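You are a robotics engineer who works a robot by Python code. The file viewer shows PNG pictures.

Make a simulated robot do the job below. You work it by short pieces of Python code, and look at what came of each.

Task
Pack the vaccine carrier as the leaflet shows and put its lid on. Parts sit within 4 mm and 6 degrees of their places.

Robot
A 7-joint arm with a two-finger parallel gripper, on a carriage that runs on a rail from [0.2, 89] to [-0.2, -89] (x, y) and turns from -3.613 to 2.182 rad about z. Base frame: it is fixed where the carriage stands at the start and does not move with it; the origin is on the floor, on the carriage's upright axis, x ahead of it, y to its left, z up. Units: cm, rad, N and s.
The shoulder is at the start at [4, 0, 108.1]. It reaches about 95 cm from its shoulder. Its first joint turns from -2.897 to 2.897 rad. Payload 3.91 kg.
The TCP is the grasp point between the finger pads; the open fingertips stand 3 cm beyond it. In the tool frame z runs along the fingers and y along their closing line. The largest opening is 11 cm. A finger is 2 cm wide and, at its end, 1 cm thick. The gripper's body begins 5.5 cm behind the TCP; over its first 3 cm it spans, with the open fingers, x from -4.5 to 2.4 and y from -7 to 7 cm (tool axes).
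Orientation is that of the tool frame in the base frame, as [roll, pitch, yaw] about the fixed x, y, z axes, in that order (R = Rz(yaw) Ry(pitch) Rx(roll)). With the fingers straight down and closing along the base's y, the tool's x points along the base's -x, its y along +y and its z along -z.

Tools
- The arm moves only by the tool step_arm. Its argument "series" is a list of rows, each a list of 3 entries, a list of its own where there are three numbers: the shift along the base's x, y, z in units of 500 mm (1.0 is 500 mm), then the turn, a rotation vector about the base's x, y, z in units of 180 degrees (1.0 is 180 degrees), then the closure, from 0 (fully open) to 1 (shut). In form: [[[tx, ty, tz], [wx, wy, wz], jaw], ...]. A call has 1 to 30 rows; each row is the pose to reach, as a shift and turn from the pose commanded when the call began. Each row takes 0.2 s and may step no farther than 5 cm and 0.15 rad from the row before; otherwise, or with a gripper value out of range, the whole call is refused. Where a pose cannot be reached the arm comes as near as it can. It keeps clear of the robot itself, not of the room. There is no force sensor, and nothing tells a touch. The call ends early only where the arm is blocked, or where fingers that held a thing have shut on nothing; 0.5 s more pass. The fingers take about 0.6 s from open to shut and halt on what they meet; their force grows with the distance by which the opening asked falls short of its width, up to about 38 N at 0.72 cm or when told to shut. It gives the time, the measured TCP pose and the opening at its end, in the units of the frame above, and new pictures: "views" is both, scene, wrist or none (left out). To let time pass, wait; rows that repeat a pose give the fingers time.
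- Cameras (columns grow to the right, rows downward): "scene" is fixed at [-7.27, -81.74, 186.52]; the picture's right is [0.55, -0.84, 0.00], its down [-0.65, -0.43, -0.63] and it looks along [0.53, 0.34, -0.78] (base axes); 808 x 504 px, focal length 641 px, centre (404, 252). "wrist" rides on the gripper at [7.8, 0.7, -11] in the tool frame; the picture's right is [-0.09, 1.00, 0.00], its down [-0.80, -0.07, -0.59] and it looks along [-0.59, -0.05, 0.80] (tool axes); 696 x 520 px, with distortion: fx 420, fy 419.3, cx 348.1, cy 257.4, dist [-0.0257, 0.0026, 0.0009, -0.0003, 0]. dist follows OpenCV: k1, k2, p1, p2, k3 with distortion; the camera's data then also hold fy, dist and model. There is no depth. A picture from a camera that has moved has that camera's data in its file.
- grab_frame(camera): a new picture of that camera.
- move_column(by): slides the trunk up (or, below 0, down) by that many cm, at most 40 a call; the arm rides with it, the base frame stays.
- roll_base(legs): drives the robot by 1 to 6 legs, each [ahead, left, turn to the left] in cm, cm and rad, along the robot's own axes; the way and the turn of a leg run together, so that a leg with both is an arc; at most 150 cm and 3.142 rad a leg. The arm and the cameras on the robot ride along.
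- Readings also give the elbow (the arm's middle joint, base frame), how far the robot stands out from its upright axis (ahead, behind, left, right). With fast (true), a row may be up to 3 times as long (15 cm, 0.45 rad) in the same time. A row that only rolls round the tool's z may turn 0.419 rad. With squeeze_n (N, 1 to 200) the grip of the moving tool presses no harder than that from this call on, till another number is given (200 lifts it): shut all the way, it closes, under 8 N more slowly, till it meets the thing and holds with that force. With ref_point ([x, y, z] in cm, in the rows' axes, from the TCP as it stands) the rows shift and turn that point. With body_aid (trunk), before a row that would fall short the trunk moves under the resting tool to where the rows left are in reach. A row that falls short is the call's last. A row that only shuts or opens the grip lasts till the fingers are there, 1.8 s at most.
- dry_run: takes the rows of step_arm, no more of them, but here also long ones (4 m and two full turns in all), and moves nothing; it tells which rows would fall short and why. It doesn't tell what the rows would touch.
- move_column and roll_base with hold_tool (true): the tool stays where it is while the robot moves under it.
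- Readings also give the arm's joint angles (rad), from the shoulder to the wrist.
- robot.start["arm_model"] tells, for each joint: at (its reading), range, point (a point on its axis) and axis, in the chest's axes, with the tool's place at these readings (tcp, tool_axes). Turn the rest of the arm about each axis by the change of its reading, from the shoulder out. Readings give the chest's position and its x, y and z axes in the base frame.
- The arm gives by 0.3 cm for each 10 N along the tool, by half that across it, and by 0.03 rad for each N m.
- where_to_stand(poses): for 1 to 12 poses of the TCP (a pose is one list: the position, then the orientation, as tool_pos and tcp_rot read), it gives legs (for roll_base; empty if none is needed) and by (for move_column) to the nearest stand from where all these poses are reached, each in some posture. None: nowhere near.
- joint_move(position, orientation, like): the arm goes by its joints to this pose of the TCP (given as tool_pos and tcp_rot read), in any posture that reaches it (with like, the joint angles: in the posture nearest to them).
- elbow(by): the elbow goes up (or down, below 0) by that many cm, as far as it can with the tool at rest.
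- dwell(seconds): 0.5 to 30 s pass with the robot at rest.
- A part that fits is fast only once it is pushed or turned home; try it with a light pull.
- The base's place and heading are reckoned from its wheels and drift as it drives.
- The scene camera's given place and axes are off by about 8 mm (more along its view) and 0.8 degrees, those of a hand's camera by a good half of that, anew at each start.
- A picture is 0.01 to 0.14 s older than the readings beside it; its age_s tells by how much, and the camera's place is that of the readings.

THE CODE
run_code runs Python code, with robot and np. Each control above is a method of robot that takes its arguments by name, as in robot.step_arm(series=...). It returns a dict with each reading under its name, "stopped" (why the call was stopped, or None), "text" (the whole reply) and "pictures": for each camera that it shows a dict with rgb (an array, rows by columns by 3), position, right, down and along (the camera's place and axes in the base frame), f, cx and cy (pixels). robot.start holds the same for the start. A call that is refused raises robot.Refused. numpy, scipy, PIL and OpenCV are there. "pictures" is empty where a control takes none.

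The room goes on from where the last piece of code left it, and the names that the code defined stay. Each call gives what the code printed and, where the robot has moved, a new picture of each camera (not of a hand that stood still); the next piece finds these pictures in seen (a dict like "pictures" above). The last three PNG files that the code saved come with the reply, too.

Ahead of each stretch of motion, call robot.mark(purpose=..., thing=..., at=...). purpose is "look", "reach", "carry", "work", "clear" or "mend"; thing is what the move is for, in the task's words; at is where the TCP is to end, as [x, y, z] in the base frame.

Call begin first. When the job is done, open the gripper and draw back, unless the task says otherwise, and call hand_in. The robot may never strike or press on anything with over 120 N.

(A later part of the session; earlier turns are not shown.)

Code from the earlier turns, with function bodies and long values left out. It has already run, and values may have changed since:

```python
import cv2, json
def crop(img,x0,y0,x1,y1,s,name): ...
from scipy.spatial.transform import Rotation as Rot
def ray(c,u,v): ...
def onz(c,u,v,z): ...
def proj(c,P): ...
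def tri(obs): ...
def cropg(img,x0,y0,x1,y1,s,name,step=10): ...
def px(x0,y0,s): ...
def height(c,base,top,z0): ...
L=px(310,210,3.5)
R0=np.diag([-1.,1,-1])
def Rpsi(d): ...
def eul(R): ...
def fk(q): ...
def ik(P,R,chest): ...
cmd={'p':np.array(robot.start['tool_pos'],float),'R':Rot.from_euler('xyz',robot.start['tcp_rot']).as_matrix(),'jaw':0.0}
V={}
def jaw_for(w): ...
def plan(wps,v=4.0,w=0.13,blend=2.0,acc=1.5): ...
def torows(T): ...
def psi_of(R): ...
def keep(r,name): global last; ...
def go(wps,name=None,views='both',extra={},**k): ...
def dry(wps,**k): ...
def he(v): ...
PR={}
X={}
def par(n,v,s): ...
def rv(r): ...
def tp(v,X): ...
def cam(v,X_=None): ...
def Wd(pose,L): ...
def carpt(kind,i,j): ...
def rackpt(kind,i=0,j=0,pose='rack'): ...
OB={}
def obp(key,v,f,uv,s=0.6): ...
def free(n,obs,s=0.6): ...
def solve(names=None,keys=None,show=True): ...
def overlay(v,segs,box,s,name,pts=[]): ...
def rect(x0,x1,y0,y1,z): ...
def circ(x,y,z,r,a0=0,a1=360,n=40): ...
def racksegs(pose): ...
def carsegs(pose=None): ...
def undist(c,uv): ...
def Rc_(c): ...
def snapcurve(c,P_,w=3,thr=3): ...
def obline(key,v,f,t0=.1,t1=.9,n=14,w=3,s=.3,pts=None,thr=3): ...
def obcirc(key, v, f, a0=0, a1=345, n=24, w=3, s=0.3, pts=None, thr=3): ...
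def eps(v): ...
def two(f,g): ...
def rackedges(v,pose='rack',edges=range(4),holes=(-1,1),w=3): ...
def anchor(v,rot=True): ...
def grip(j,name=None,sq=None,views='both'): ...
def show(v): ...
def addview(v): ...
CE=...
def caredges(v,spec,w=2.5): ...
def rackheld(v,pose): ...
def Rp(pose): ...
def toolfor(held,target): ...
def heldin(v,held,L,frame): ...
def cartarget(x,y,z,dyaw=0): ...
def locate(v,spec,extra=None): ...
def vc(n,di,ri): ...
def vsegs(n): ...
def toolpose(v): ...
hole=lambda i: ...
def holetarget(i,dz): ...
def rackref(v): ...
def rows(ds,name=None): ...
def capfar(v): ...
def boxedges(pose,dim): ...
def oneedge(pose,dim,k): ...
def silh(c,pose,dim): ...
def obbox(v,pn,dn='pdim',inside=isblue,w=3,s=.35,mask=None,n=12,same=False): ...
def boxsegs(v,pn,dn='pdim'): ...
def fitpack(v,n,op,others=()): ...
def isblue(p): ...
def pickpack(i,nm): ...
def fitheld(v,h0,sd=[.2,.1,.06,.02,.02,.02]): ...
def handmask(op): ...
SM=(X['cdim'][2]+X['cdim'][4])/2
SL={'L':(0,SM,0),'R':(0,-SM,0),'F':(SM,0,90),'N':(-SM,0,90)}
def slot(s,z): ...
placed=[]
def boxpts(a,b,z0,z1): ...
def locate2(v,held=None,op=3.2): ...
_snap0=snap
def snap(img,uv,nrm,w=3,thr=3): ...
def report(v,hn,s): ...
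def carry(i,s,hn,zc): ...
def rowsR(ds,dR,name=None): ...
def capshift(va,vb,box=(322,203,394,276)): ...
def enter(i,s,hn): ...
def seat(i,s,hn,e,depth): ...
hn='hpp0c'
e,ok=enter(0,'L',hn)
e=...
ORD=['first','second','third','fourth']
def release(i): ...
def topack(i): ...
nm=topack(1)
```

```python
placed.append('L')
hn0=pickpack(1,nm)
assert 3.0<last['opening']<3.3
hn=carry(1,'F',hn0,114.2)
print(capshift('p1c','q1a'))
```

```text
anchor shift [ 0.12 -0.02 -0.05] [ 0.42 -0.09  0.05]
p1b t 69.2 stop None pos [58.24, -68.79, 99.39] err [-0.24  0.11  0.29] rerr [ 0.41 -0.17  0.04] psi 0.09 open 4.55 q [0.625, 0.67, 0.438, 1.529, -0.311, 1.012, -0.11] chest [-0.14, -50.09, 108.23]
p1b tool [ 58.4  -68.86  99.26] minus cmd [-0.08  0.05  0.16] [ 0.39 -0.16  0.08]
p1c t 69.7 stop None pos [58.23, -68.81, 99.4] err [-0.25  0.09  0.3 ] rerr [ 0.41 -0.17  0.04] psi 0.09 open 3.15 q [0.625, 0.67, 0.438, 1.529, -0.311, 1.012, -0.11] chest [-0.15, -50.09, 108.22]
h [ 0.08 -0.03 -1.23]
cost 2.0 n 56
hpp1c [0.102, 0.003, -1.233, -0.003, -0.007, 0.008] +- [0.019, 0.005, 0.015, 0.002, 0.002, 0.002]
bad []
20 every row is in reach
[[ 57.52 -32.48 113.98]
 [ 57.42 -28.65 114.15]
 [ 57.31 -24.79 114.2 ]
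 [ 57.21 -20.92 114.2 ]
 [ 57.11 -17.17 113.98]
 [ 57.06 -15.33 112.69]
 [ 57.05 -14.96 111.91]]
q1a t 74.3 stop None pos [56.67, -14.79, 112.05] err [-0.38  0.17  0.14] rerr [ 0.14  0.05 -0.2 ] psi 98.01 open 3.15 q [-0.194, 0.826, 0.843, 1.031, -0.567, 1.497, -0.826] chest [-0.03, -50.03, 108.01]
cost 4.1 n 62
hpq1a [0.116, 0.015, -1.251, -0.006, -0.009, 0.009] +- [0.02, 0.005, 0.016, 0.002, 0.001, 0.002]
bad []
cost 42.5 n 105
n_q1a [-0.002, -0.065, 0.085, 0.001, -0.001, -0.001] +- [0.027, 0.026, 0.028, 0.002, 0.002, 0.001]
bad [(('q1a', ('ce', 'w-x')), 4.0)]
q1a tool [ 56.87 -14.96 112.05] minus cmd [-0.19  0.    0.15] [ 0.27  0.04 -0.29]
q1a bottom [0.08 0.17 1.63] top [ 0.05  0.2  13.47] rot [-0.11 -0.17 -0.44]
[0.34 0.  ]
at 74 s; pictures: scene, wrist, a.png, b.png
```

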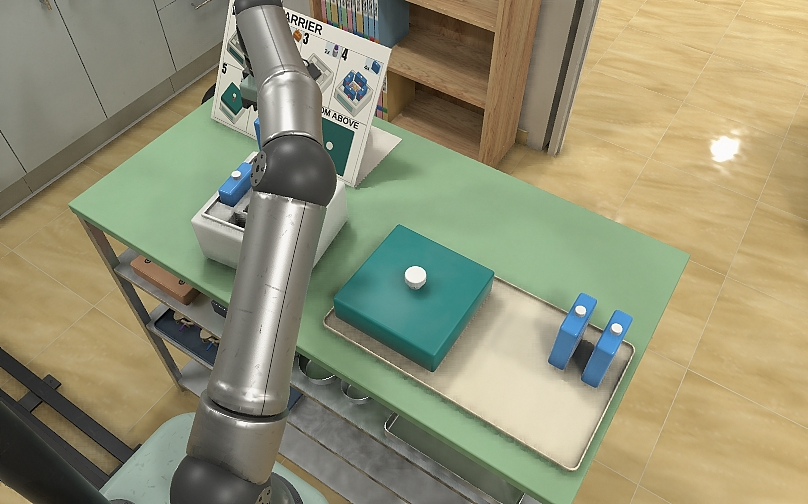

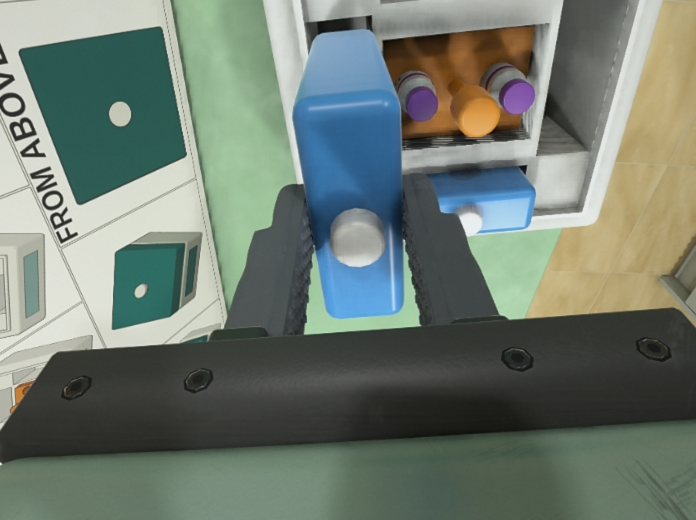

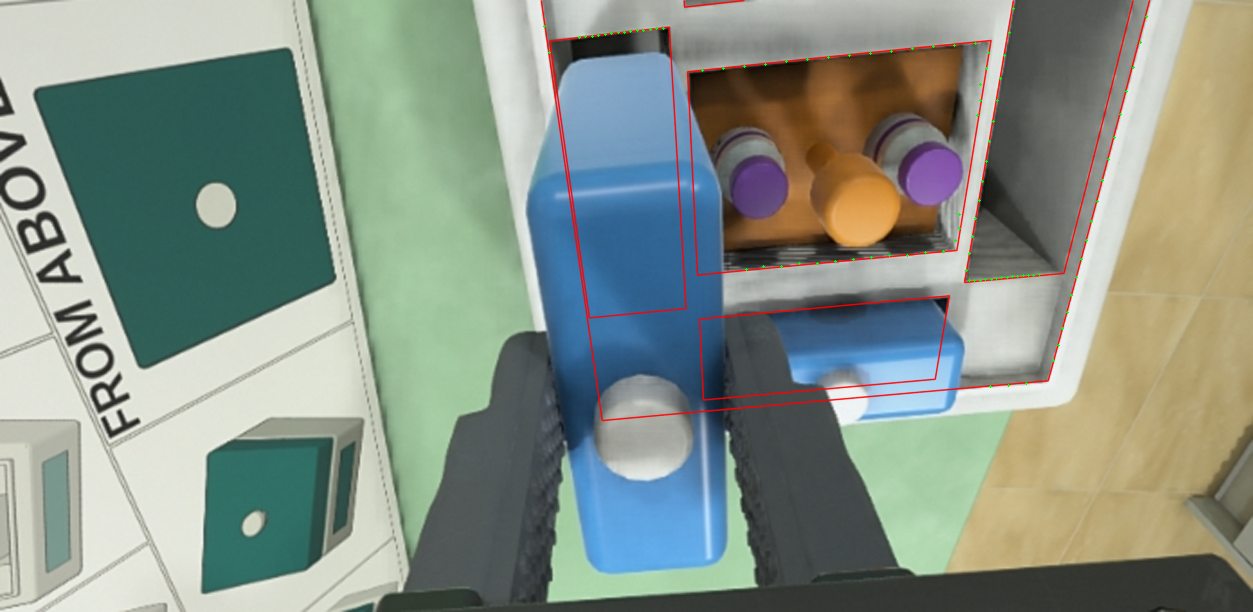

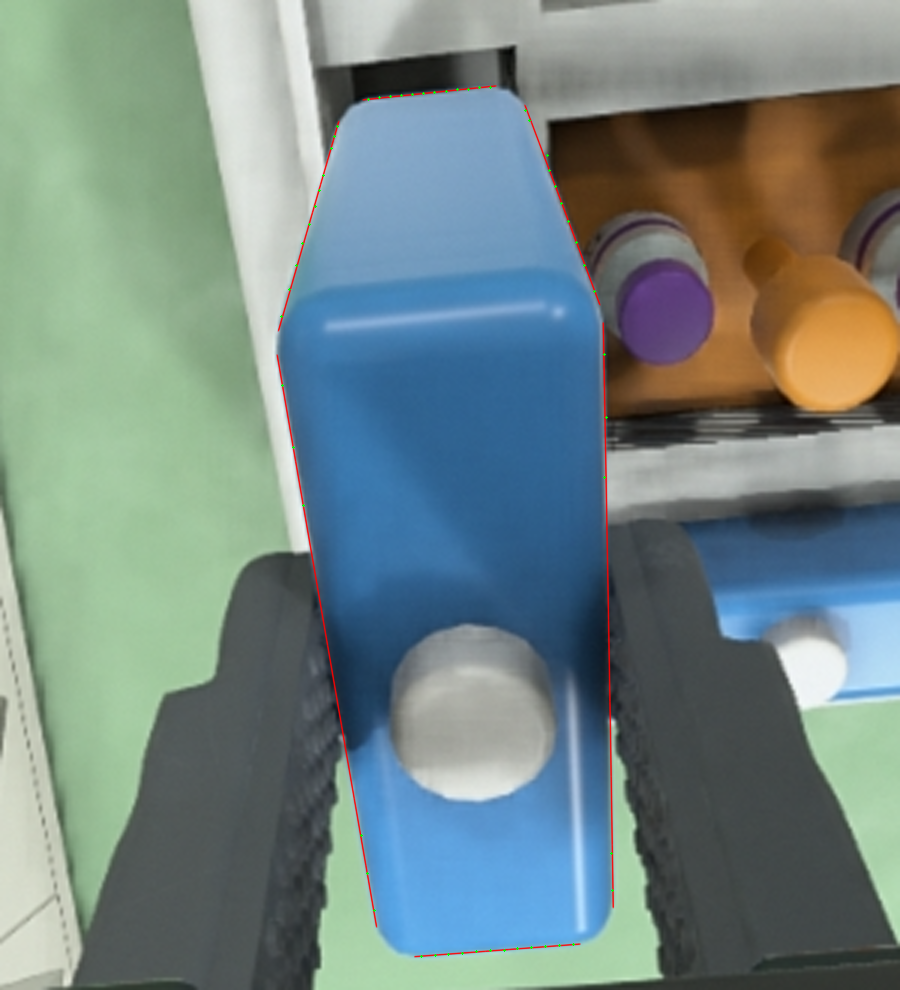

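```python
e,ok=enter(1,'F',hn)
if ok: e=seat(1,'F',hn,e,8.8)
```

```text
q1a bottom [0.08 0.17 1.63] top [ 0.05  0.2  13.47] rot [-0.11 -0.17 -0.44]
q1b t 75.8 stop None pos [56.94, -14.98, 109.24] err [-0.32  0.    0.16] rerr [ 0.06  0.57 -0.29] psi 98.35 open 3.15 q [-0.176, 0.862, 0.862, 1.068, -0.602, 1.459, -0.813] chest [-0.08, -50.01, 108.11]
cost 50.5 n 101
n_q1b [-0.027, 0.006, 0.033, 0.003, -0.003, -0.001] +- [0.021, 0.019, 0.027, 0.002, 0.002, 0.001]
bad [(('q1b', ('ce', 'w-x')), 4.9), (('q1b', ('ce', 'w+y')), 2.8)]
q1b bottom [-0.03 -0.03 -1.13] top [-0.03 -0.09 10.72] rot [0.27 0.   0.02]
cap shift [0.04 0.  ]
q1c t 77.7 stop None pos [56.95, -14.91, 101.64] err [-0.27  0.06  0.24] rerr [ 0.02  0.44 -0.24] psi 98.41 open 3.15 q [-0.166, 0.913, 0.819, 1.192, -0.63, 1.299, -0.778] chest [-0.09, -50.01, 108.11]
cost 56.4 n 94
n_q1c [-0.002, -0.014, 0.083, 0.009, -0.002, -0.001] +- [0.007, 0.009, 0.021, 0.002, 0.002, 0.001]
bad [(('q1c', ('ce', 'w-x')), 5.6), (('q1c', ('ce', 'w+y')), 3.6)]
q1c bottom [ 0.03  0.03 -8.69] top [-0.02 -0.02  3.15] rot [ 0.25 -0.27  0.01]
cap shift [-0.02  0.  ]
at 78 s; pictures: scene, wrist, a.png
```

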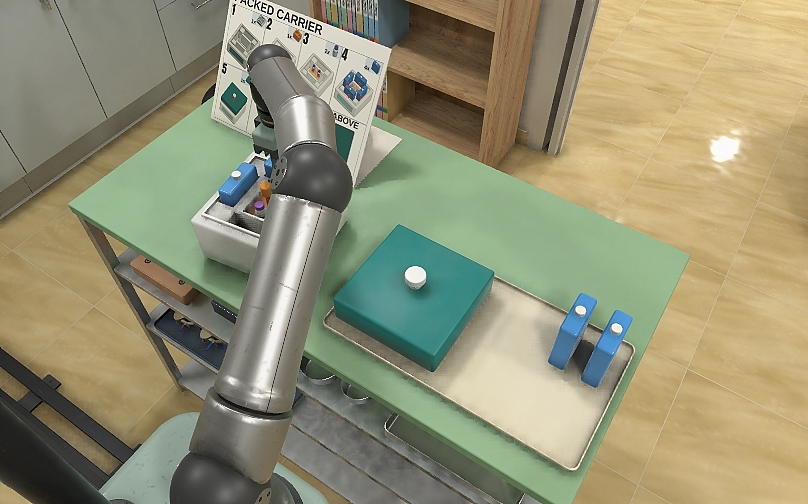

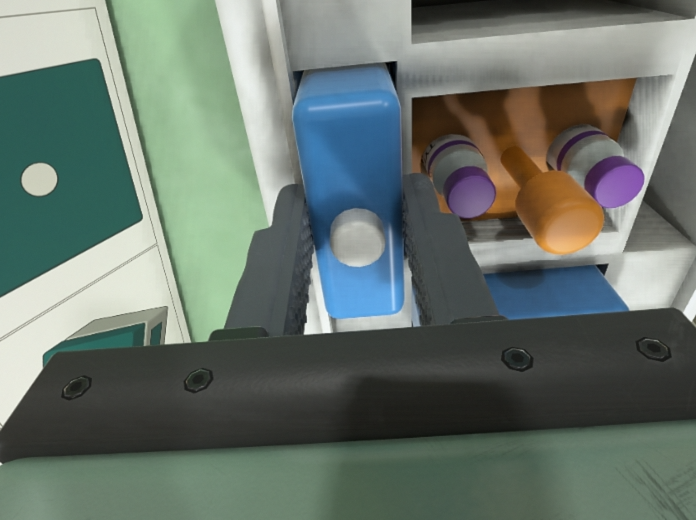

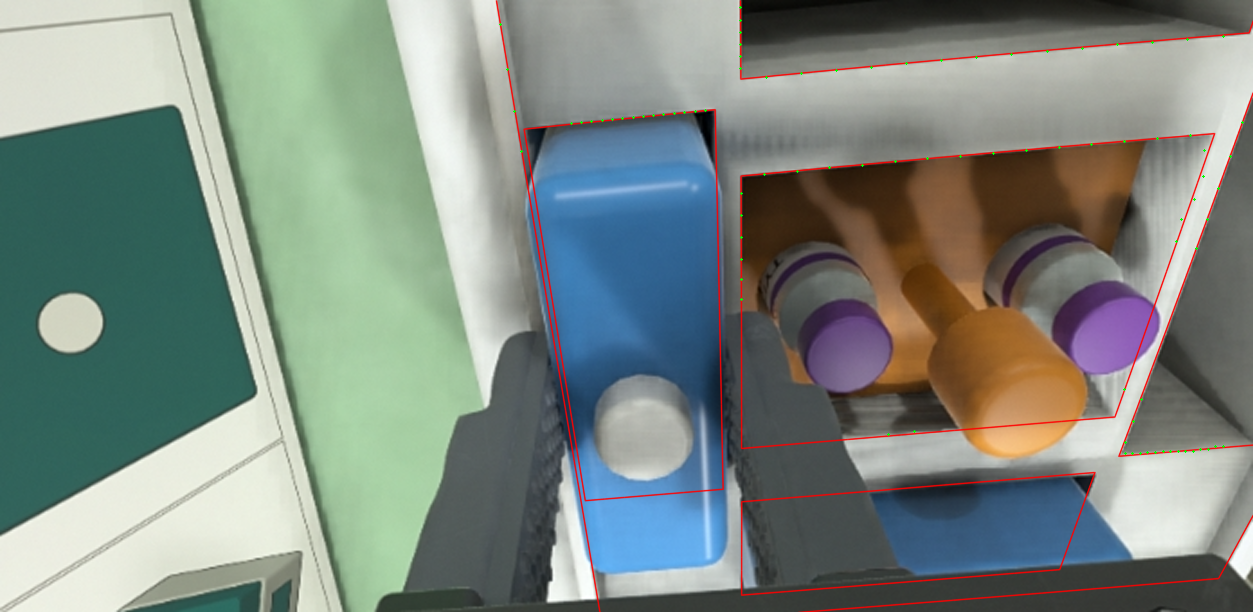

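```python
release(1);placed.append('F')
nm=topack(2)
assert np.linalg.norm(X[nm][:2]-X['pk2'][:2])<.5
hn0=pickpack(2,nm)
assert 3.0<last['opening']<3.3
hn=carry(2,'N',hn0,114.8)
print(capshift('p2c','q2a'))
```

```text
q1d t 78.3 stop None pos [56.95, -14.87, 101.65] err [-0.27  0.1   0.25] rerr [ 0.12  0.11 -0.24] psi 98.41 open 3.97 q [-0.166, 0.911, 0.817, 1.197, -0.632, 1.29, -0.775] chest [-0.09, -50.01, 108.11]
settle px [ 2.52 -1.  ]
p2a t 82.8 stop None pos [58.38, -75.29, 102.75] err [-0.19 -0.08  0.05] rerr [ 0.41 -0.23  0.03] psi 0.03 open 4.87 q [0.702, 0.691, 0.431, 1.382, -0.293, 1.131, -0.237] chest [-0.1, -50.01, 108.1]
p2a tool [ 58.51 -75.32 102.76] minus cmd [-0.06 -0.11  0.06] [ 0.41 -0.21  0.09]
cost 10.3 n 62
pk2p2a [58.42, -75.146, 98.083, -0.0] +- [0.01, 0.006, 0.02, 0.002]
bad [(('p2a', ('bx', 'pk2p2a', (2, -1, 1))), 2.8)]
anchor shift [-0.06 -0.11  0.06] [ 0.41 -0.21  0.09]
p2b t 83.8 stop None pos [58.33, -74.98, 99.18] err [-0.09  0.17  0.08] rerr [ 0.05 -0.   -0.04] psi 0.03 open 4.54 q [0.702, 0.73, 0.44, 1.424, -0.332, 1.061, -0.204] chest [-0.11, -50.02, 108.09]
p2b tool [ 58.45 -75.02  99.13] minus cmd [0.03 0.13 0.03] [0.09 0.01 0.02]
p2c t 84.3 stop None pos [58.34, -74.98, 99.15] err [-0.08  0.17  0.05] rerr [ 0.17 -0.   -0.04] psi 0.03 open 3.15 q [0.702, 0.73, 0.44, 1.424, -0.332, 1.061, -0.204] chest [-0.1, -50.02, 108.09]
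h [-0.04 -0.12 -1.02]
cost 6.5 n 55
hpp2c [-0.002, 0.004, -1.119, -0.002, -0.008, 0.005] +- [0.019, 0.005, 0.015, 0.002, 0.002, 0.002]
bad []
21 every row is in reach
[[ 47.88 -33.56 114.65]
 [ 46.91 -29.73 114.78]
 [ 45.94 -25.89 114.8 ]
 [ 44.96 -22.06 114.8 ]
 [ 44.02 -18.36 114.41]
 [ 43.67 -16.95 112.66]
 [ 43.62 -16.75 111.79]]
q2a t 89.2 stop None pos [43.4, -16.64, 111.97] err [-0.22  0.11  0.18] rerr [ 0.23 -0.05 -0.32] psi 97.84 open 3.15 q [-0.009, 0.531, 0.984, 1.592, -0.447, 1.267, -0.646] chest [-0.09, -50.02, 108.09]
cost 9.7 n 61
hpq2a [0.024, 0.005, -1.142, -0.001, -0.008, 0.008] +- [0.02, 0.005, 0.016, 0.002, 0.001, 0.002]
bad []
cost 10.7 n 86
n_q2a [-0.007, -0.012, -0.002, 0.003, 0.003, -0.001] +- [0.028, 0.02, 0.028, 0.001, 0.002, 0.001]
bad []
q2a tool [ 43.51 -16.69 111.86] minus cmd [-0.11  0.06  0.07] [ 0.36  0.11 -0.31]
q2a bottom [0.15 0.11 1.54] top [ 0.11  0.1  13.39] rot [ 0.04 -0.21 -0.26]
[0.09 0.  ]
at 89 s; pictures: scene, wrist, a.png, b.png
```

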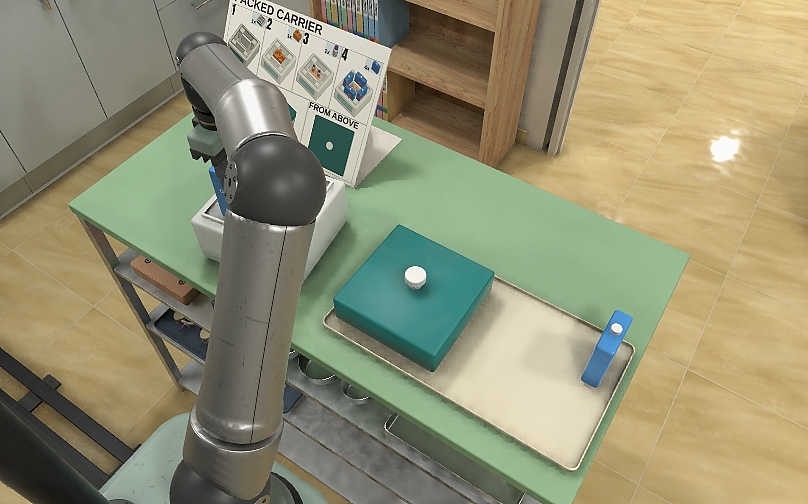

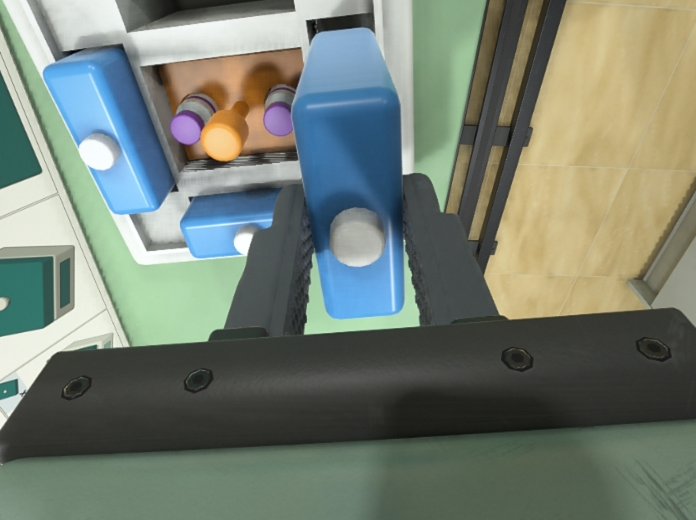

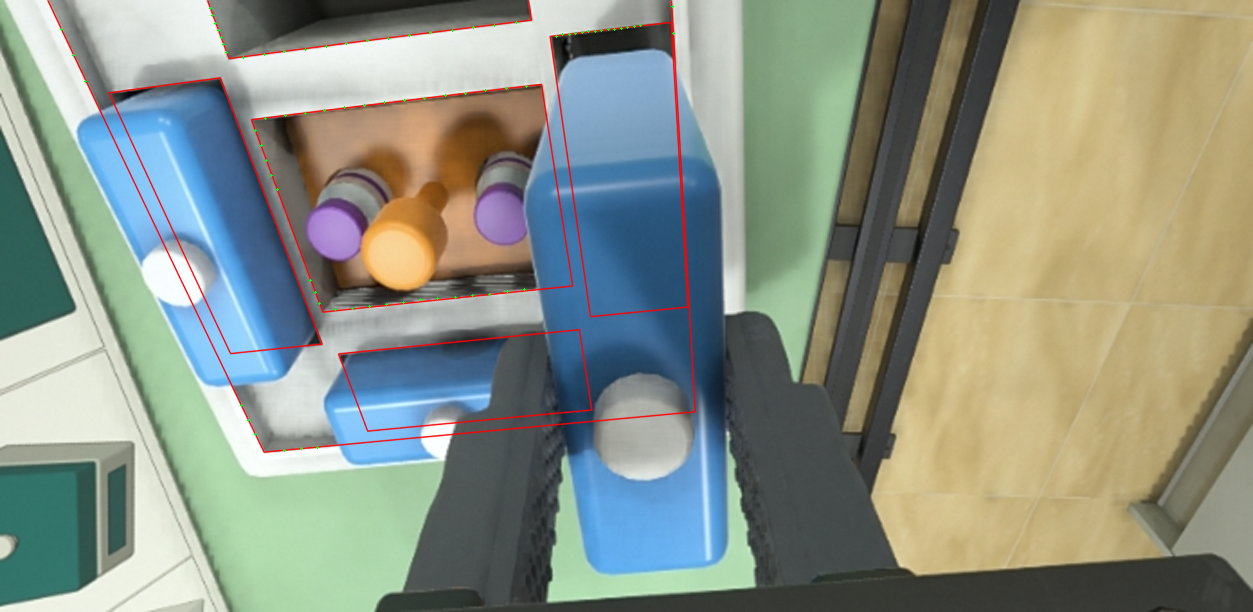

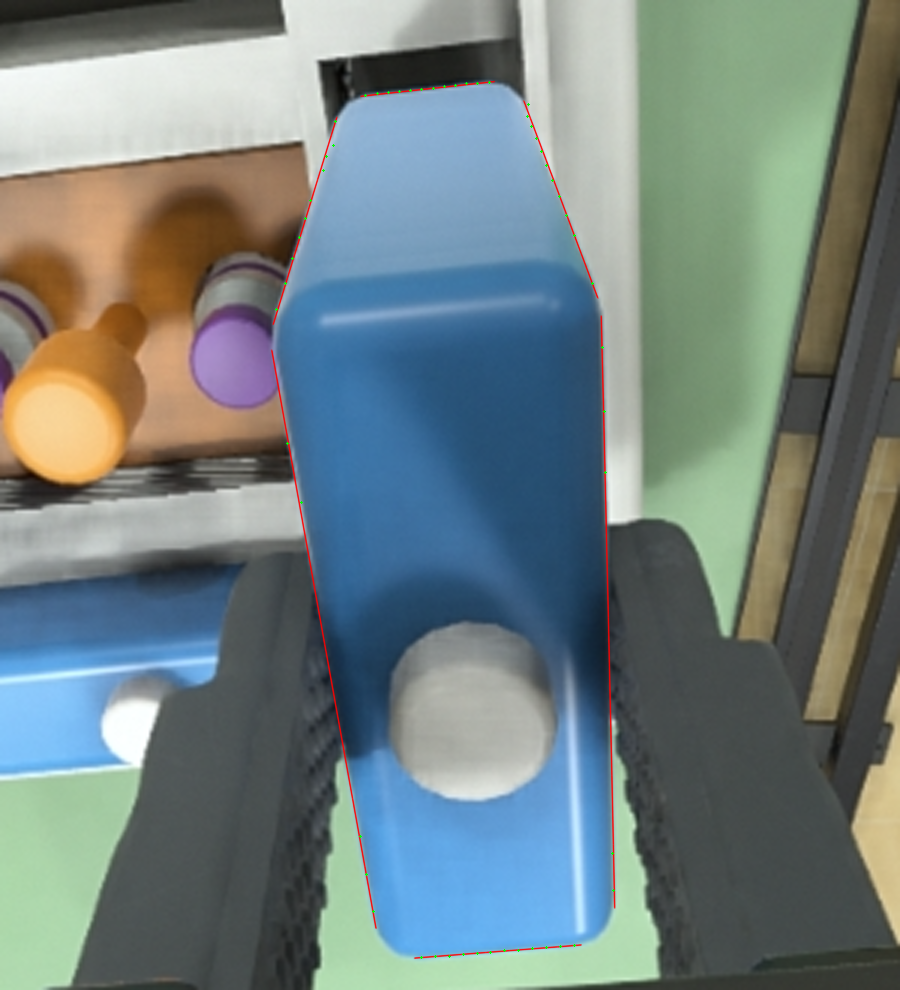

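```python
e,ok=enter(2,'N',hn)
if ok: e=seat(2,'N',hn,e,8.8)
```

```text
q2a bottom [0.15 0.11 1.54] top [ 0.11  0.1  13.39] rot [ 0.04 -0.21 -0.26]
q2b t 90.8 stop None pos [43.51, -16.77, 109.11] err [-0.22  0.07  0.06] rerr [ 0.13  0.5  -0.06] psi 98.35 open 3.15 q [-0.019, 0.56, 0.963, 1.627, -0.469, 1.218, -0.641] chest [-0.08, -50.02, 108.09]
cost 15.4 n 77
n_q2b [0.027, -0.002, 0.081, 0.002, 0.001, -0.001] +- [0.021, 0.016, 0.029, 0.001, 0.002, 0.001]
bad [(('q2b', ('ce', 'w+y')), 3.2)]
q2b bottom [-0.01  0.   -1.21] top [-0.01 -0.09 10.63] rot [0.47 0.02 0.21]
cap shift [0. 0.]
q2c t 92.6 stop None pos [43.52, -16.67, 101.62] err [-0.18  0.17  0.16] rerr [ 0.13  0.5  -0.06] psi 98.35 open 3.15 q [-0.052, 0.648, 0.906, 1.723, -0.559, 1.065, -0.576] chest [-0.04, -50.08, 108.18]
cost 7.5 n 67
n_q2c [0.125, -0.075, -0.064, 0.001, 0.002, -0.002] +- [0.008, 0.01, 0.022, 0.002, 0.002, 0.001]
bad []
q2c bottom [-0.04 -0.06 -8.76] top [-0.01 -0.17  3.08] rot [0.52 0.14 0.19]
cap shift [0.04 0.  ]
at 93 s; pictures: scene, wrist, a.png
```

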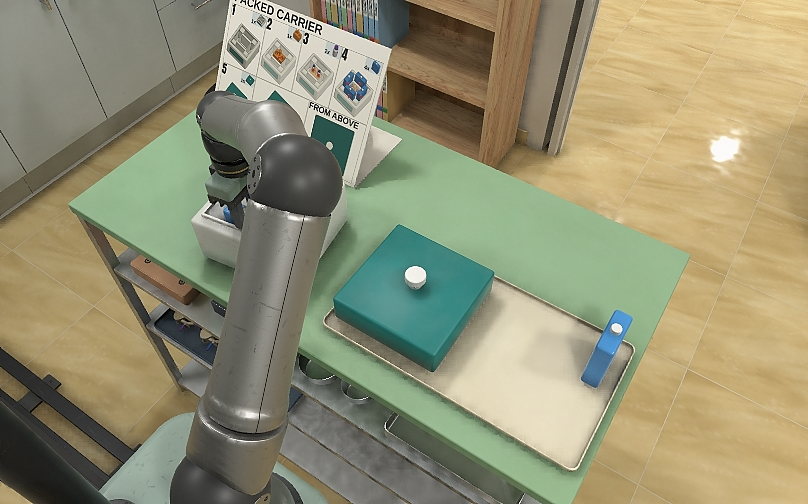

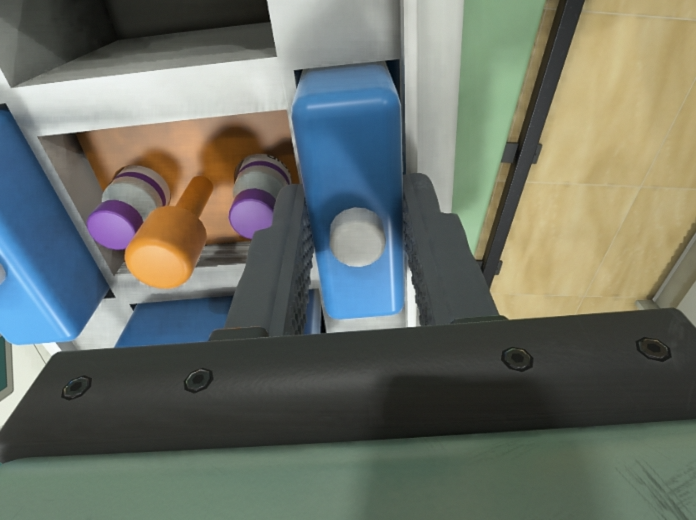

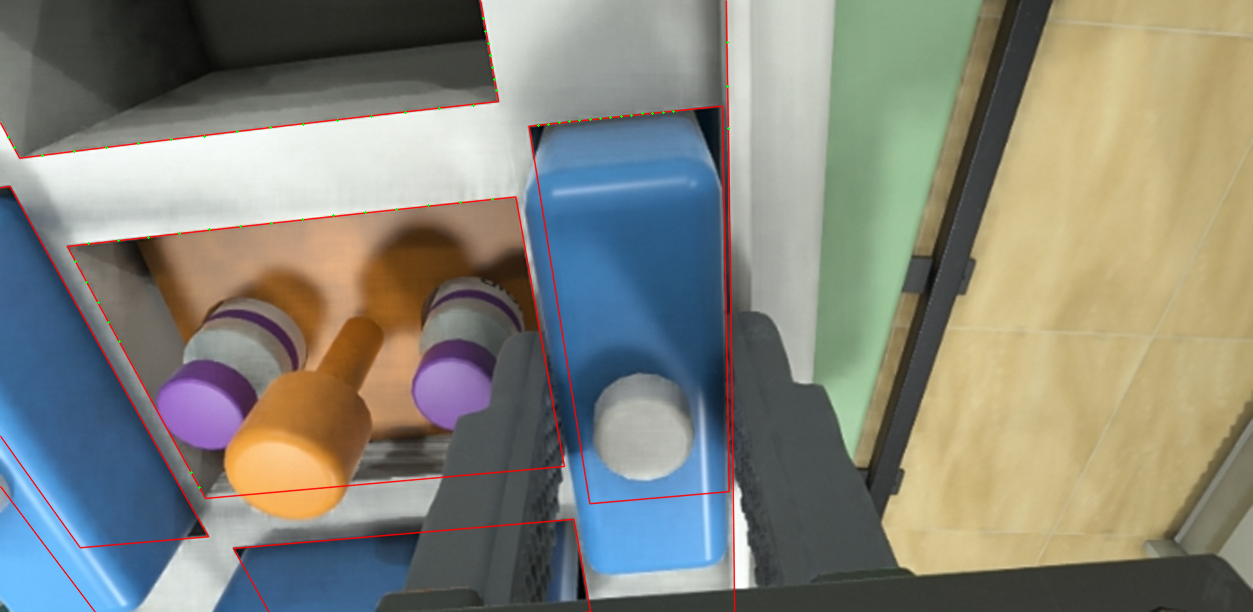

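```python
release(2);placed.append('N')
X['pk3'][[0,3]]=[58.45,0]
nm=topack(3)
assert np.linalg.norm(X[nm][:2]-X['pk3'][:2])<.5
hn0=pickpack(3,nm)
assert 3.0<last['opening']<3.3
hn=carry(3,'R',hn0,114.0)
print(capshift('p3c','q3a'))
```

```text
q2d t 93.2 stop None pos [43.52, -16.65, 101.65] err [-0.18  0.19  0.19] rerr [ 0.13  0.5  -0.06] psi 98.35 open 3.95 q [-0.052, 0.649, 0.906, 1.721, -0.559, 1.065, -0.576] chest [-0.06, -50.08, 108.2]
settle px [ 1.66 -1.  ]
p3a t 97.9 stop None pos [58.31, -81.26, 102.82] err [-0.14  0.16  0.12] rerr [ 0.17 -0.   -0.09] psi -0.09 open 4.84 q [0.756, 0.761, 0.419, 1.246, -0.307, 1.196, -0.332] chest [-0.07, -50.08, 108.2]
p3a tool [ 58.41 -81.31 102.78] minus cmd [-0.04  0.12  0.08] [ 0.17 -0.   -0.09]
cost 18.4 n 56
pk3p3a [58.5, -81.309, 97.968, 0.001] +- [0.016, 0.006, 0.024, 0.002]
bad [(('p3a', ('bx', 'pk3p3a', (2, -1, 1))), 5.6)]
anchor shift [-0.04  0.12  0.08] [ 0.17 -0.   -0.09]
p3b t 98.9 stop None pos [58.38, -81.37, 98.97] err [-0.12 -0.06 -0.13] rerr [ 0.17 -0.   -0.24] psi -0.09 open 4.55 q [0.749, 0.801, 0.401, 1.286, -0.318, 1.117, -0.321] chest [-0.06, -50.08, 108.2]
p3b tool [ 58.53 -81.36  98.94] minus cmd [ 0.03 -0.05 -0.16] [ 0.17  0.02 -0.16]
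p3c t 99.4 stop None pos [58.38, -81.38, 98.98] err [-0.12 -0.07 -0.12] rerr [ 0.05 -0.   -0.24] psi -0.09 open 3.16 q [0.749, 0.801, 0.401, 1.286, -0.318, 1.115, -0.321] chest [-0.06, -50.08, 108.2]
h [-0.02  0.06 -0.98]
cost 4.5 n 45
hpp3c [0.008, -0.011, -0.891, 0.001, 0.004, 0.006] +- [0.023, 0.006, 0.015, 0.002, 0.002, 0.005]
bad []
21 every row is in reach
[[ 53.39 -39.83 113.88]
 [ 52.91 -35.99 113.98]
 [ 52.44 -32.15 114.  ]
 [ 51.96 -28.31 114.  ]
 [ 51.5  -24.57 113.75]
 [ 51.29 -22.83 112.37]
 [ 51.25 -22.5  111.56]]
q3a t 104.3 stop None pos [51.1, -22.39, 111.79] err [-0.15  0.11  0.23] rerr [0.18 0.05 0.01] psi 8.00 open 3.16 q [-0.072, 0.511, 0.674, 1.484, -0.33, 1.257, 0.639] chest [-0.05, -50.07, 108.22]
cost 14.4 n 62
hpq3a [0.054, -0.005, -0.912, 0.002, 0.003, 0.01] +- [0.02, 0.006, 0.015, 0.002, 0.001, 0.002]
bad [(('T:q3a', ('bx', 'hpq3a', (0, -1, 1))), 3.2)]
cost 17.1 n 60
n_q3a [-0.003, 0.035, 0.021, -0.0, 0.003, -0.0] +- [0.027, 0.025, 0.029, 0.002, 0.002, 0.001]
bad [(('q3a', ('ce', 'w+y')), 3.6)]
q3a tool [ 51.25 -22.41 111.71] minus cmd [-0.    0.09  0.14] [0.13 0.25 0.03]
q3a bottom [-0.04  0.12  1.62] top [ 0.05  0.1  13.46] rot [0.09 0.45 0.07]
[0.08 0.  ]
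at 104 s; pictures: scene, wrist, a.png, b.png
```

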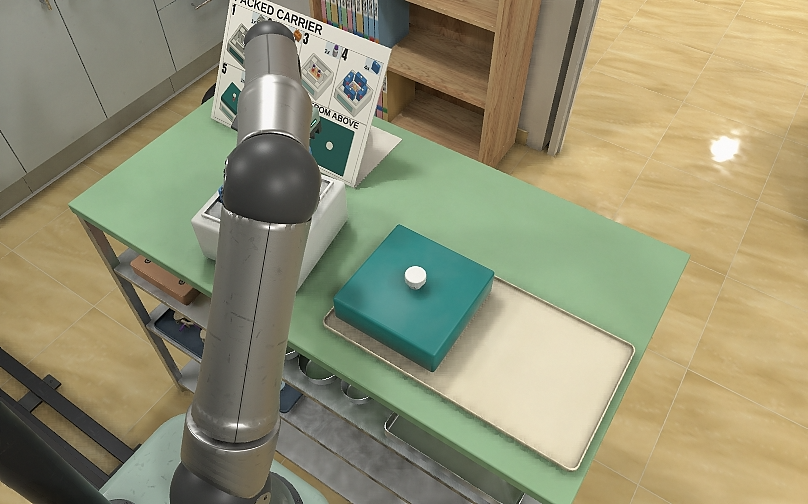

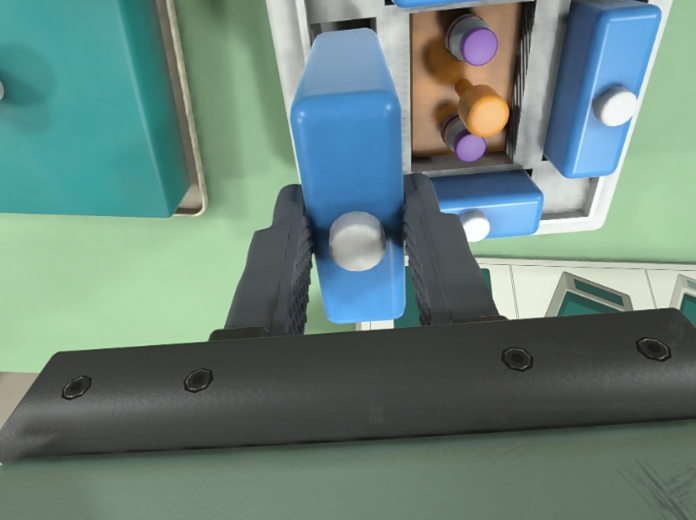

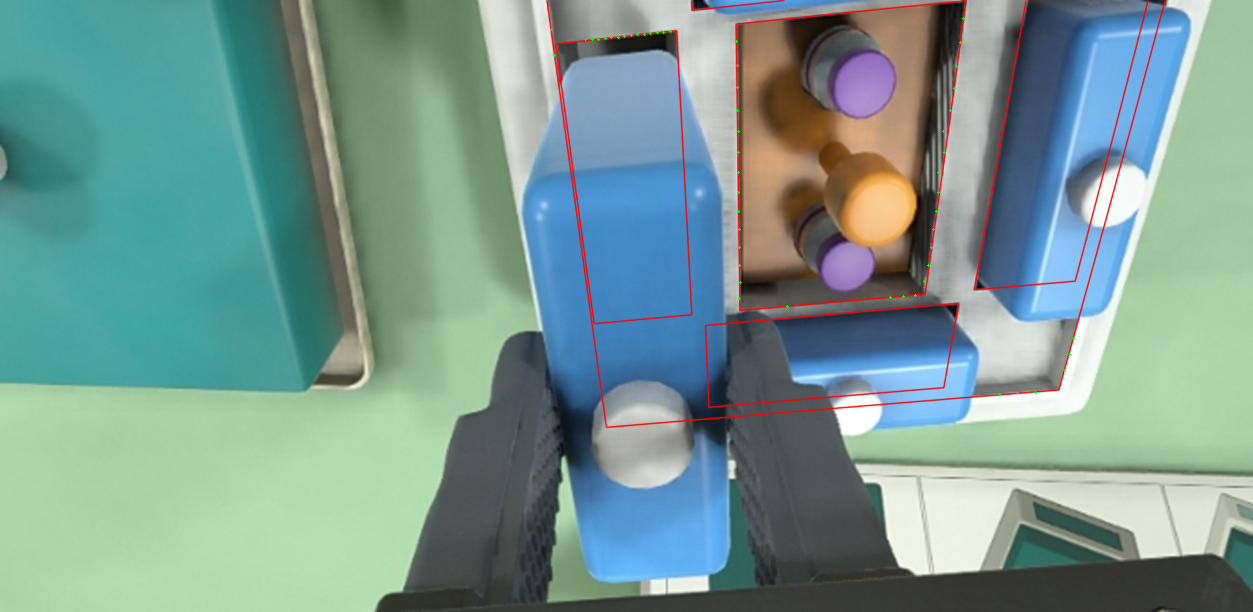

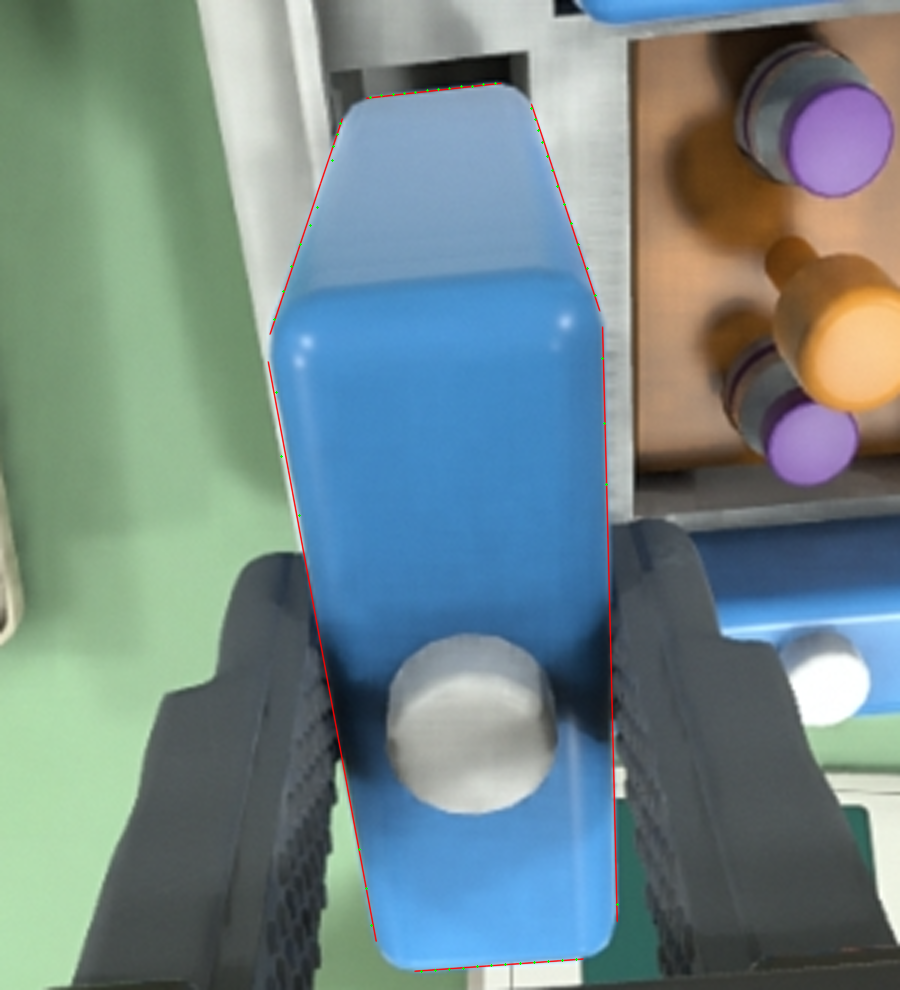

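```python
e,ok=enter(3,'R',hn0)
if ok: e=seat(3,'R',hn0,e,8.8)
def isteal(p): p=p.astype(float);return (p[1]>p[0]*1.3+5)&(p[2]>p[0]*1.2+5)&(p[2]<p[1]*1.15)&(p[2]>p[1]*.8)
cS=cam('S')
print(height(cS,L(430,568),L(436,510),86.0))
cs4=np.array([onz(cS,*L(*q),91.8) for q in [(82,308),(436,510),(647,217),(312,47)]]);print(cs4,cs4.mean(0))
par('lid',[*cs4.mean(0),0],[1,1,1,.1]);par('ldim',[10.7,10.7,5.8,.5],[.5,.5,.6,.2])
LV={'S':0,'r0':11,'r1':5.6,'r2':3.6,'c0':11,'c1':2.1,'c2':2.1,'d1':2.1,'e1':2.1,'p0a':4.9,'p1a':4.9,'p1b':4.5,'q3a':3.2,'q3b':3.2,'v1a':4.2}
for w in(8,4,2.5):
    for v,op in LV.items(): obbox(v,'lid','ldim',isteal,w=w if v!='S' else min(w,3),mask=handmask(op) if v!='S' else None,n=16)
    solve(['lid','ldim','n_p0a','n_p1a','n_p1b'],[k for k in OB if isinstance(k[1],tuple) and k[1][:2]==('bx','lid')],show=w<3)
overlay('r0',boxsegs('r0','lid','ldim'),(420,0,696,280),3.5,'b.png',eps('r0'))
cropg(V['c0']['wrist']['rgb'],0,170,90,270,8,'c.png',5)
```

```text
q3a bottom [-0.04  0.13  1.64] top [ 0.01  0.1  13.48] rot [0.16 0.23 0.03]
q3b t 105.8 stop None pos [51.28, -22.45, 108.8] err [0.03 0.15 0.08] rerr [0.19 0.29 0.04] psi 8.00 open 3.16 q [-0.075, 0.534, 0.656, 1.531, -0.346, 1.189, 0.649] chest [-0.04, -50.07, 108.22]
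cost 12.4 n 59
n_q3b [-0.01, -0.021, 0.017, -0.002, 0.004, -0.001] +- [0.022, 0.02, 0.027, 0.002, 0.002, 0.001]
bad []
q3b bottom [ 0.01  0.01 -1.23] top [ 0.06 -0.   10.61] rot [0.07 0.28 0.05]
cap shift [-0.12  0.  ]
q3c t 107.7 stop None pos [51.14, -22.51, 101.36] err [-0.09  0.09  0.2 ] rerr [-0.02  0.14 -0.07] psi 7.88 open 3.16 q [-0.11, 0.609, 0.602, 1.628, -0.401, 1.025, 0.695] chest [-0.03, -50.09, 108.22]
cost 7.0 n 38
n_q3c [-0.019, 0.053, 0.028, 0.003, -0.001, 0.001] +- [0.011, 0.011, 0.023, 0.002, 0.002, 0.002]
bad [(('q3c', ('ce', 'w+y')), 2.6)]
q3c bottom [ 0.02 -0.04 -8.71] top [-0.02 -0.04  3.13] rot [-0.03 -0.18 -0.01]
cap shift [-0.21  0.  ]
(array([ 41.72, -57.82,  86.  ]), array([ 41.74, -57.85,  91.81]))
[[ 41.81 -36.74  91.8 ]
 [ 41.74 -57.85  91.8 ]
 [ 62.76 -58.05  91.8 ]
 [ 62.96 -36.84  91.8 ]] [ 52.32 -47.37  91.8 ]
cost 88.6 n 330
lid [51.984, -47.487, 92.236, -0.003] +- [0.011, 0.008, 0.029, 0.001]
ldim [10.548, 10.478, 5.919, -0.012] +- [0.022, 0.024, 0.061, 0.097]
bad [(('r0', ('bx', 'lid', (0, -1, -1))), 4.9), (('r0', ('bx', 'lid', (1, -1, -1))), 7.2), (('r0', ('bx', 'lid', (2, 1, -1))), 3.9)]
at 108 s; pictures: scene, wrist, a.png, b.png, c.png
```

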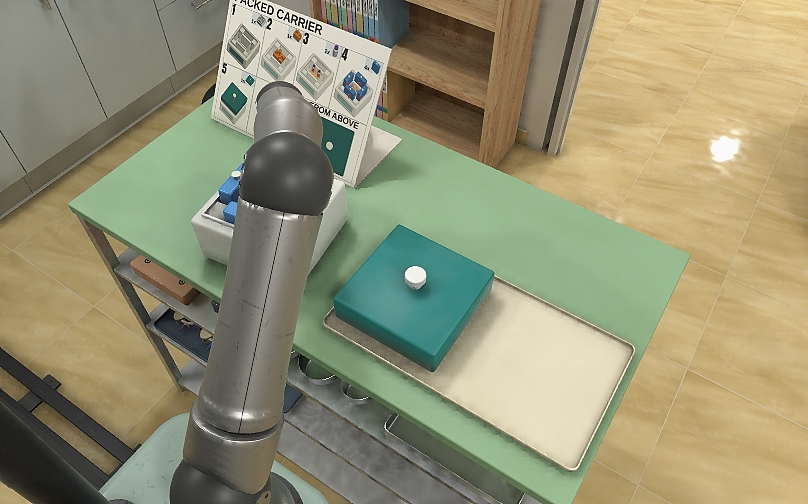

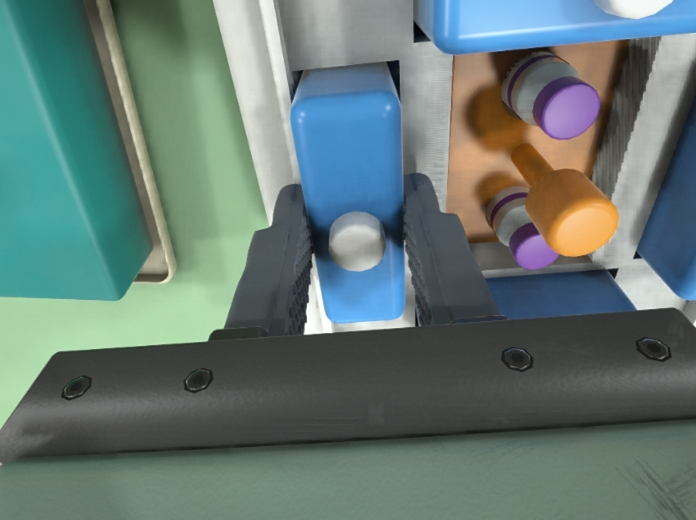

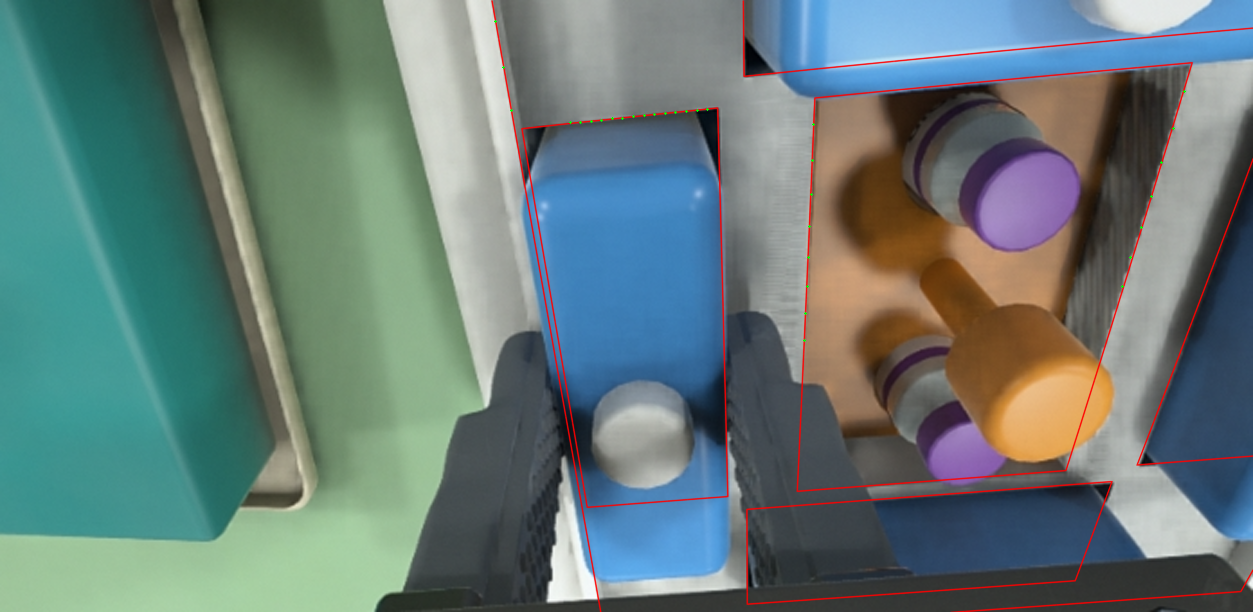

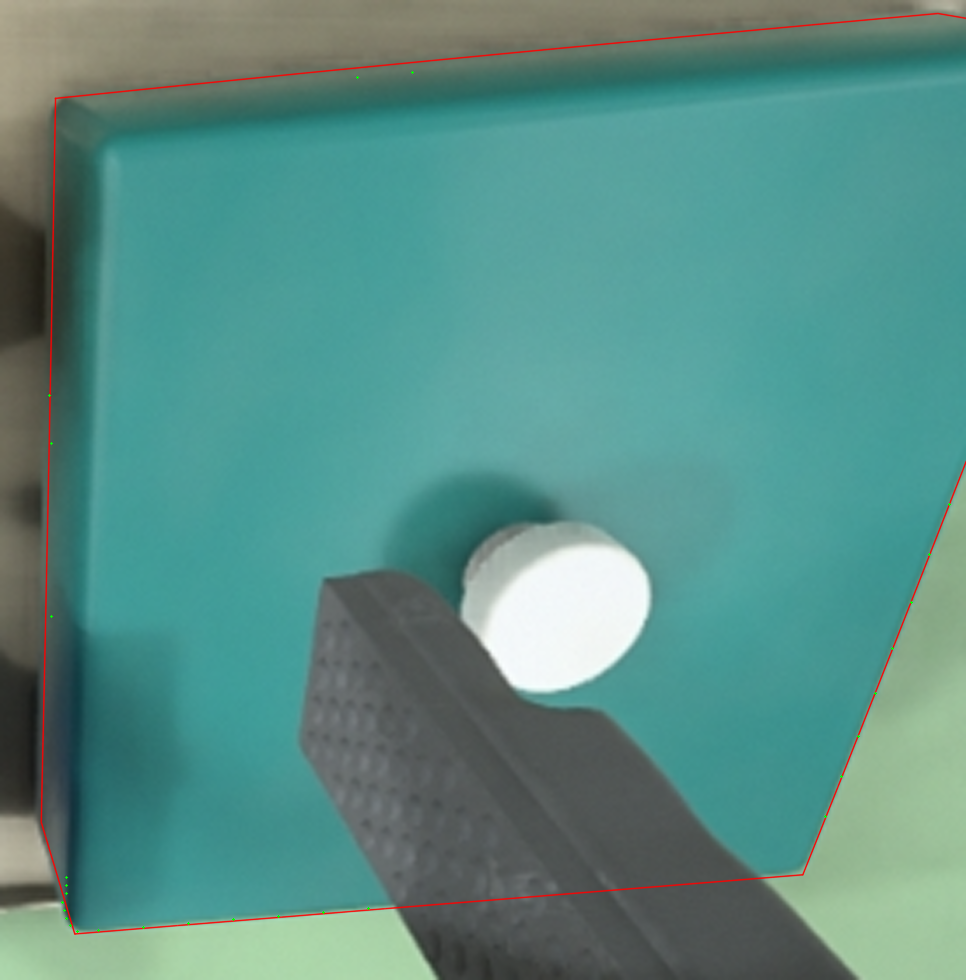

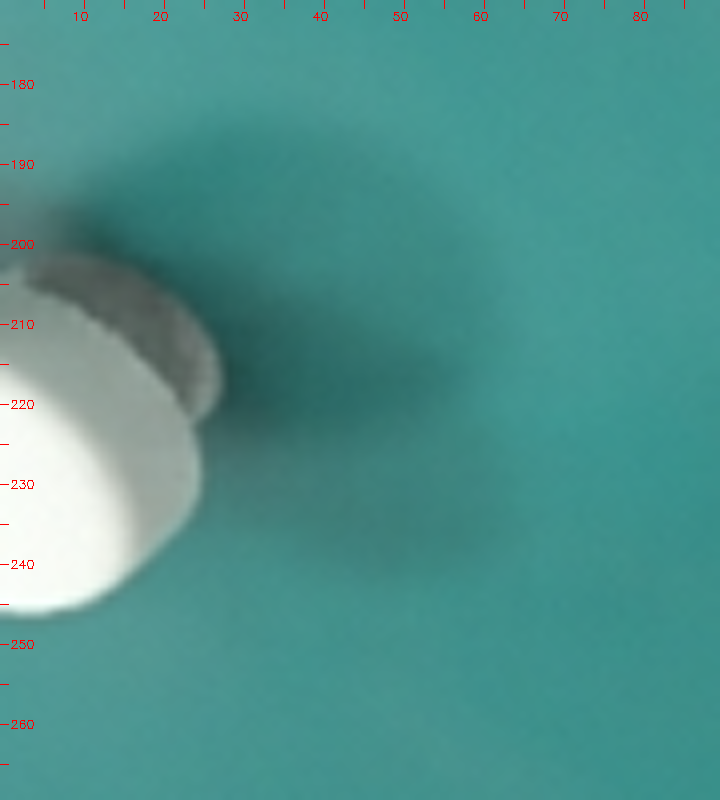

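```python
release(3);placed.append('R')
PR['ldim']=(np.array([10.6,10.6,5.9,.4]),np.array([.5,.5,.5,.03]));X['ldim'][3]=.4
par('lk',[3.3,1.7],[.6,.3])
lkc=lambda n:(lambda X:(Wd(X[n],(0,0,X['lk'][0])),X['lk'][1]))
OB[('S','lidz')]=('S',lambda X,c:np.array([(X['lid'][2]-X['ldim'][2]-86.1)/.08,(X['ldim'][0]-X['ldim'][1])/.02]))
obp('lidk','S',lambda X:lkc('lid')(X)[0],L(369,227),.7)
obp('lidk','r0',lambda X:lkc('lid')(X)[0],px(420,0,4)(648,706),.8)
lidkeys=lambda:[k for k in OB if (isinstance(k[1],tuple) and k[1][:2]==('bx','lid')) or k[1] in('lidz','lidk','lidk2')]
solve(['lid','ldim','lk','n_p0a','n_p1a','n_p1b'],lidkeys())
c=cmd['p'].copy();ld=X['lid']
robot.mark(purpose='reach',thing='lid',at=[float(ld[0]),float(ld[1]),95.6])
wp=[([c[0],c[1],107.5],None,None),([ld[0],ld[1]+4,105],rv(np.radians([-.1,-.1,0]))@Rpsi(0),jaw_for(5.6)),([ld[0],ld[1],101],None,None)]
go(wp,'la',blend=1.7);show('la')
overlay('la',boxsegs('la','lid','ldim')+[circ(*lkc('lid')(X)[0],X['lk'][1])],(0,0,696,340),1.8,'a.png')
cropg(V['la']['scene']['rgb'],185,145,355,297,6,'c.png',5)
```

```text
q3d t 108.3 stop None pos [51.23, -22.66, 101.16] err [ 0.   -0.06  0.  ] rerr [ 0.14 -0.18 -0.13] psi 7.83 open 4.01 q [-0.108, 0.607, 0.6, 1.635, -0.403, 1.014, 0.695] chest [-0.02, -50.1, 108.2]
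settle px [4.43 5.  ]
cost 100.0 n 338
lid [52.015, -47.475, 92.344, -0.003] +- [0.007, 0.007, 0.016, 0.001]
ldim [10.623, 10.576, 6.14, 0.368] +- [0.009, 0.011, 0.028, 0.029]
lk [2.837, 1.7] +- [0.094, 0.3]
bad [(('S', ('bx', 'lid', (2, -1, 1))), 2.8), (('r0', ('bx', 'lid', (0, -1, -1))), 6.2), (('r0', ('bx', 'lid', (1, -1, -1))), 7.4), (('r0', ('bx', 'lid', (2, 1, -1))), 4.3)]
la t 110.9 stop None pos [51.86, -47.38, 101.01] err [-0.16  0.1   0.01] rerr [ 0.36 -0.13  0.03] psi 0.03 open 5.57 q [0.394, 0.445, 0.565, 1.878, -0.293, 0.899, 0.307] chest [-0.11, -50.16, 108.06]
la tool [ 51.96 -47.41 100.94] minus cmd [-0.05  0.06 -0.06] [ 0.37 -0.13  0.09]
at 111 s; pictures: scene, wrist, a.png, c.png
```

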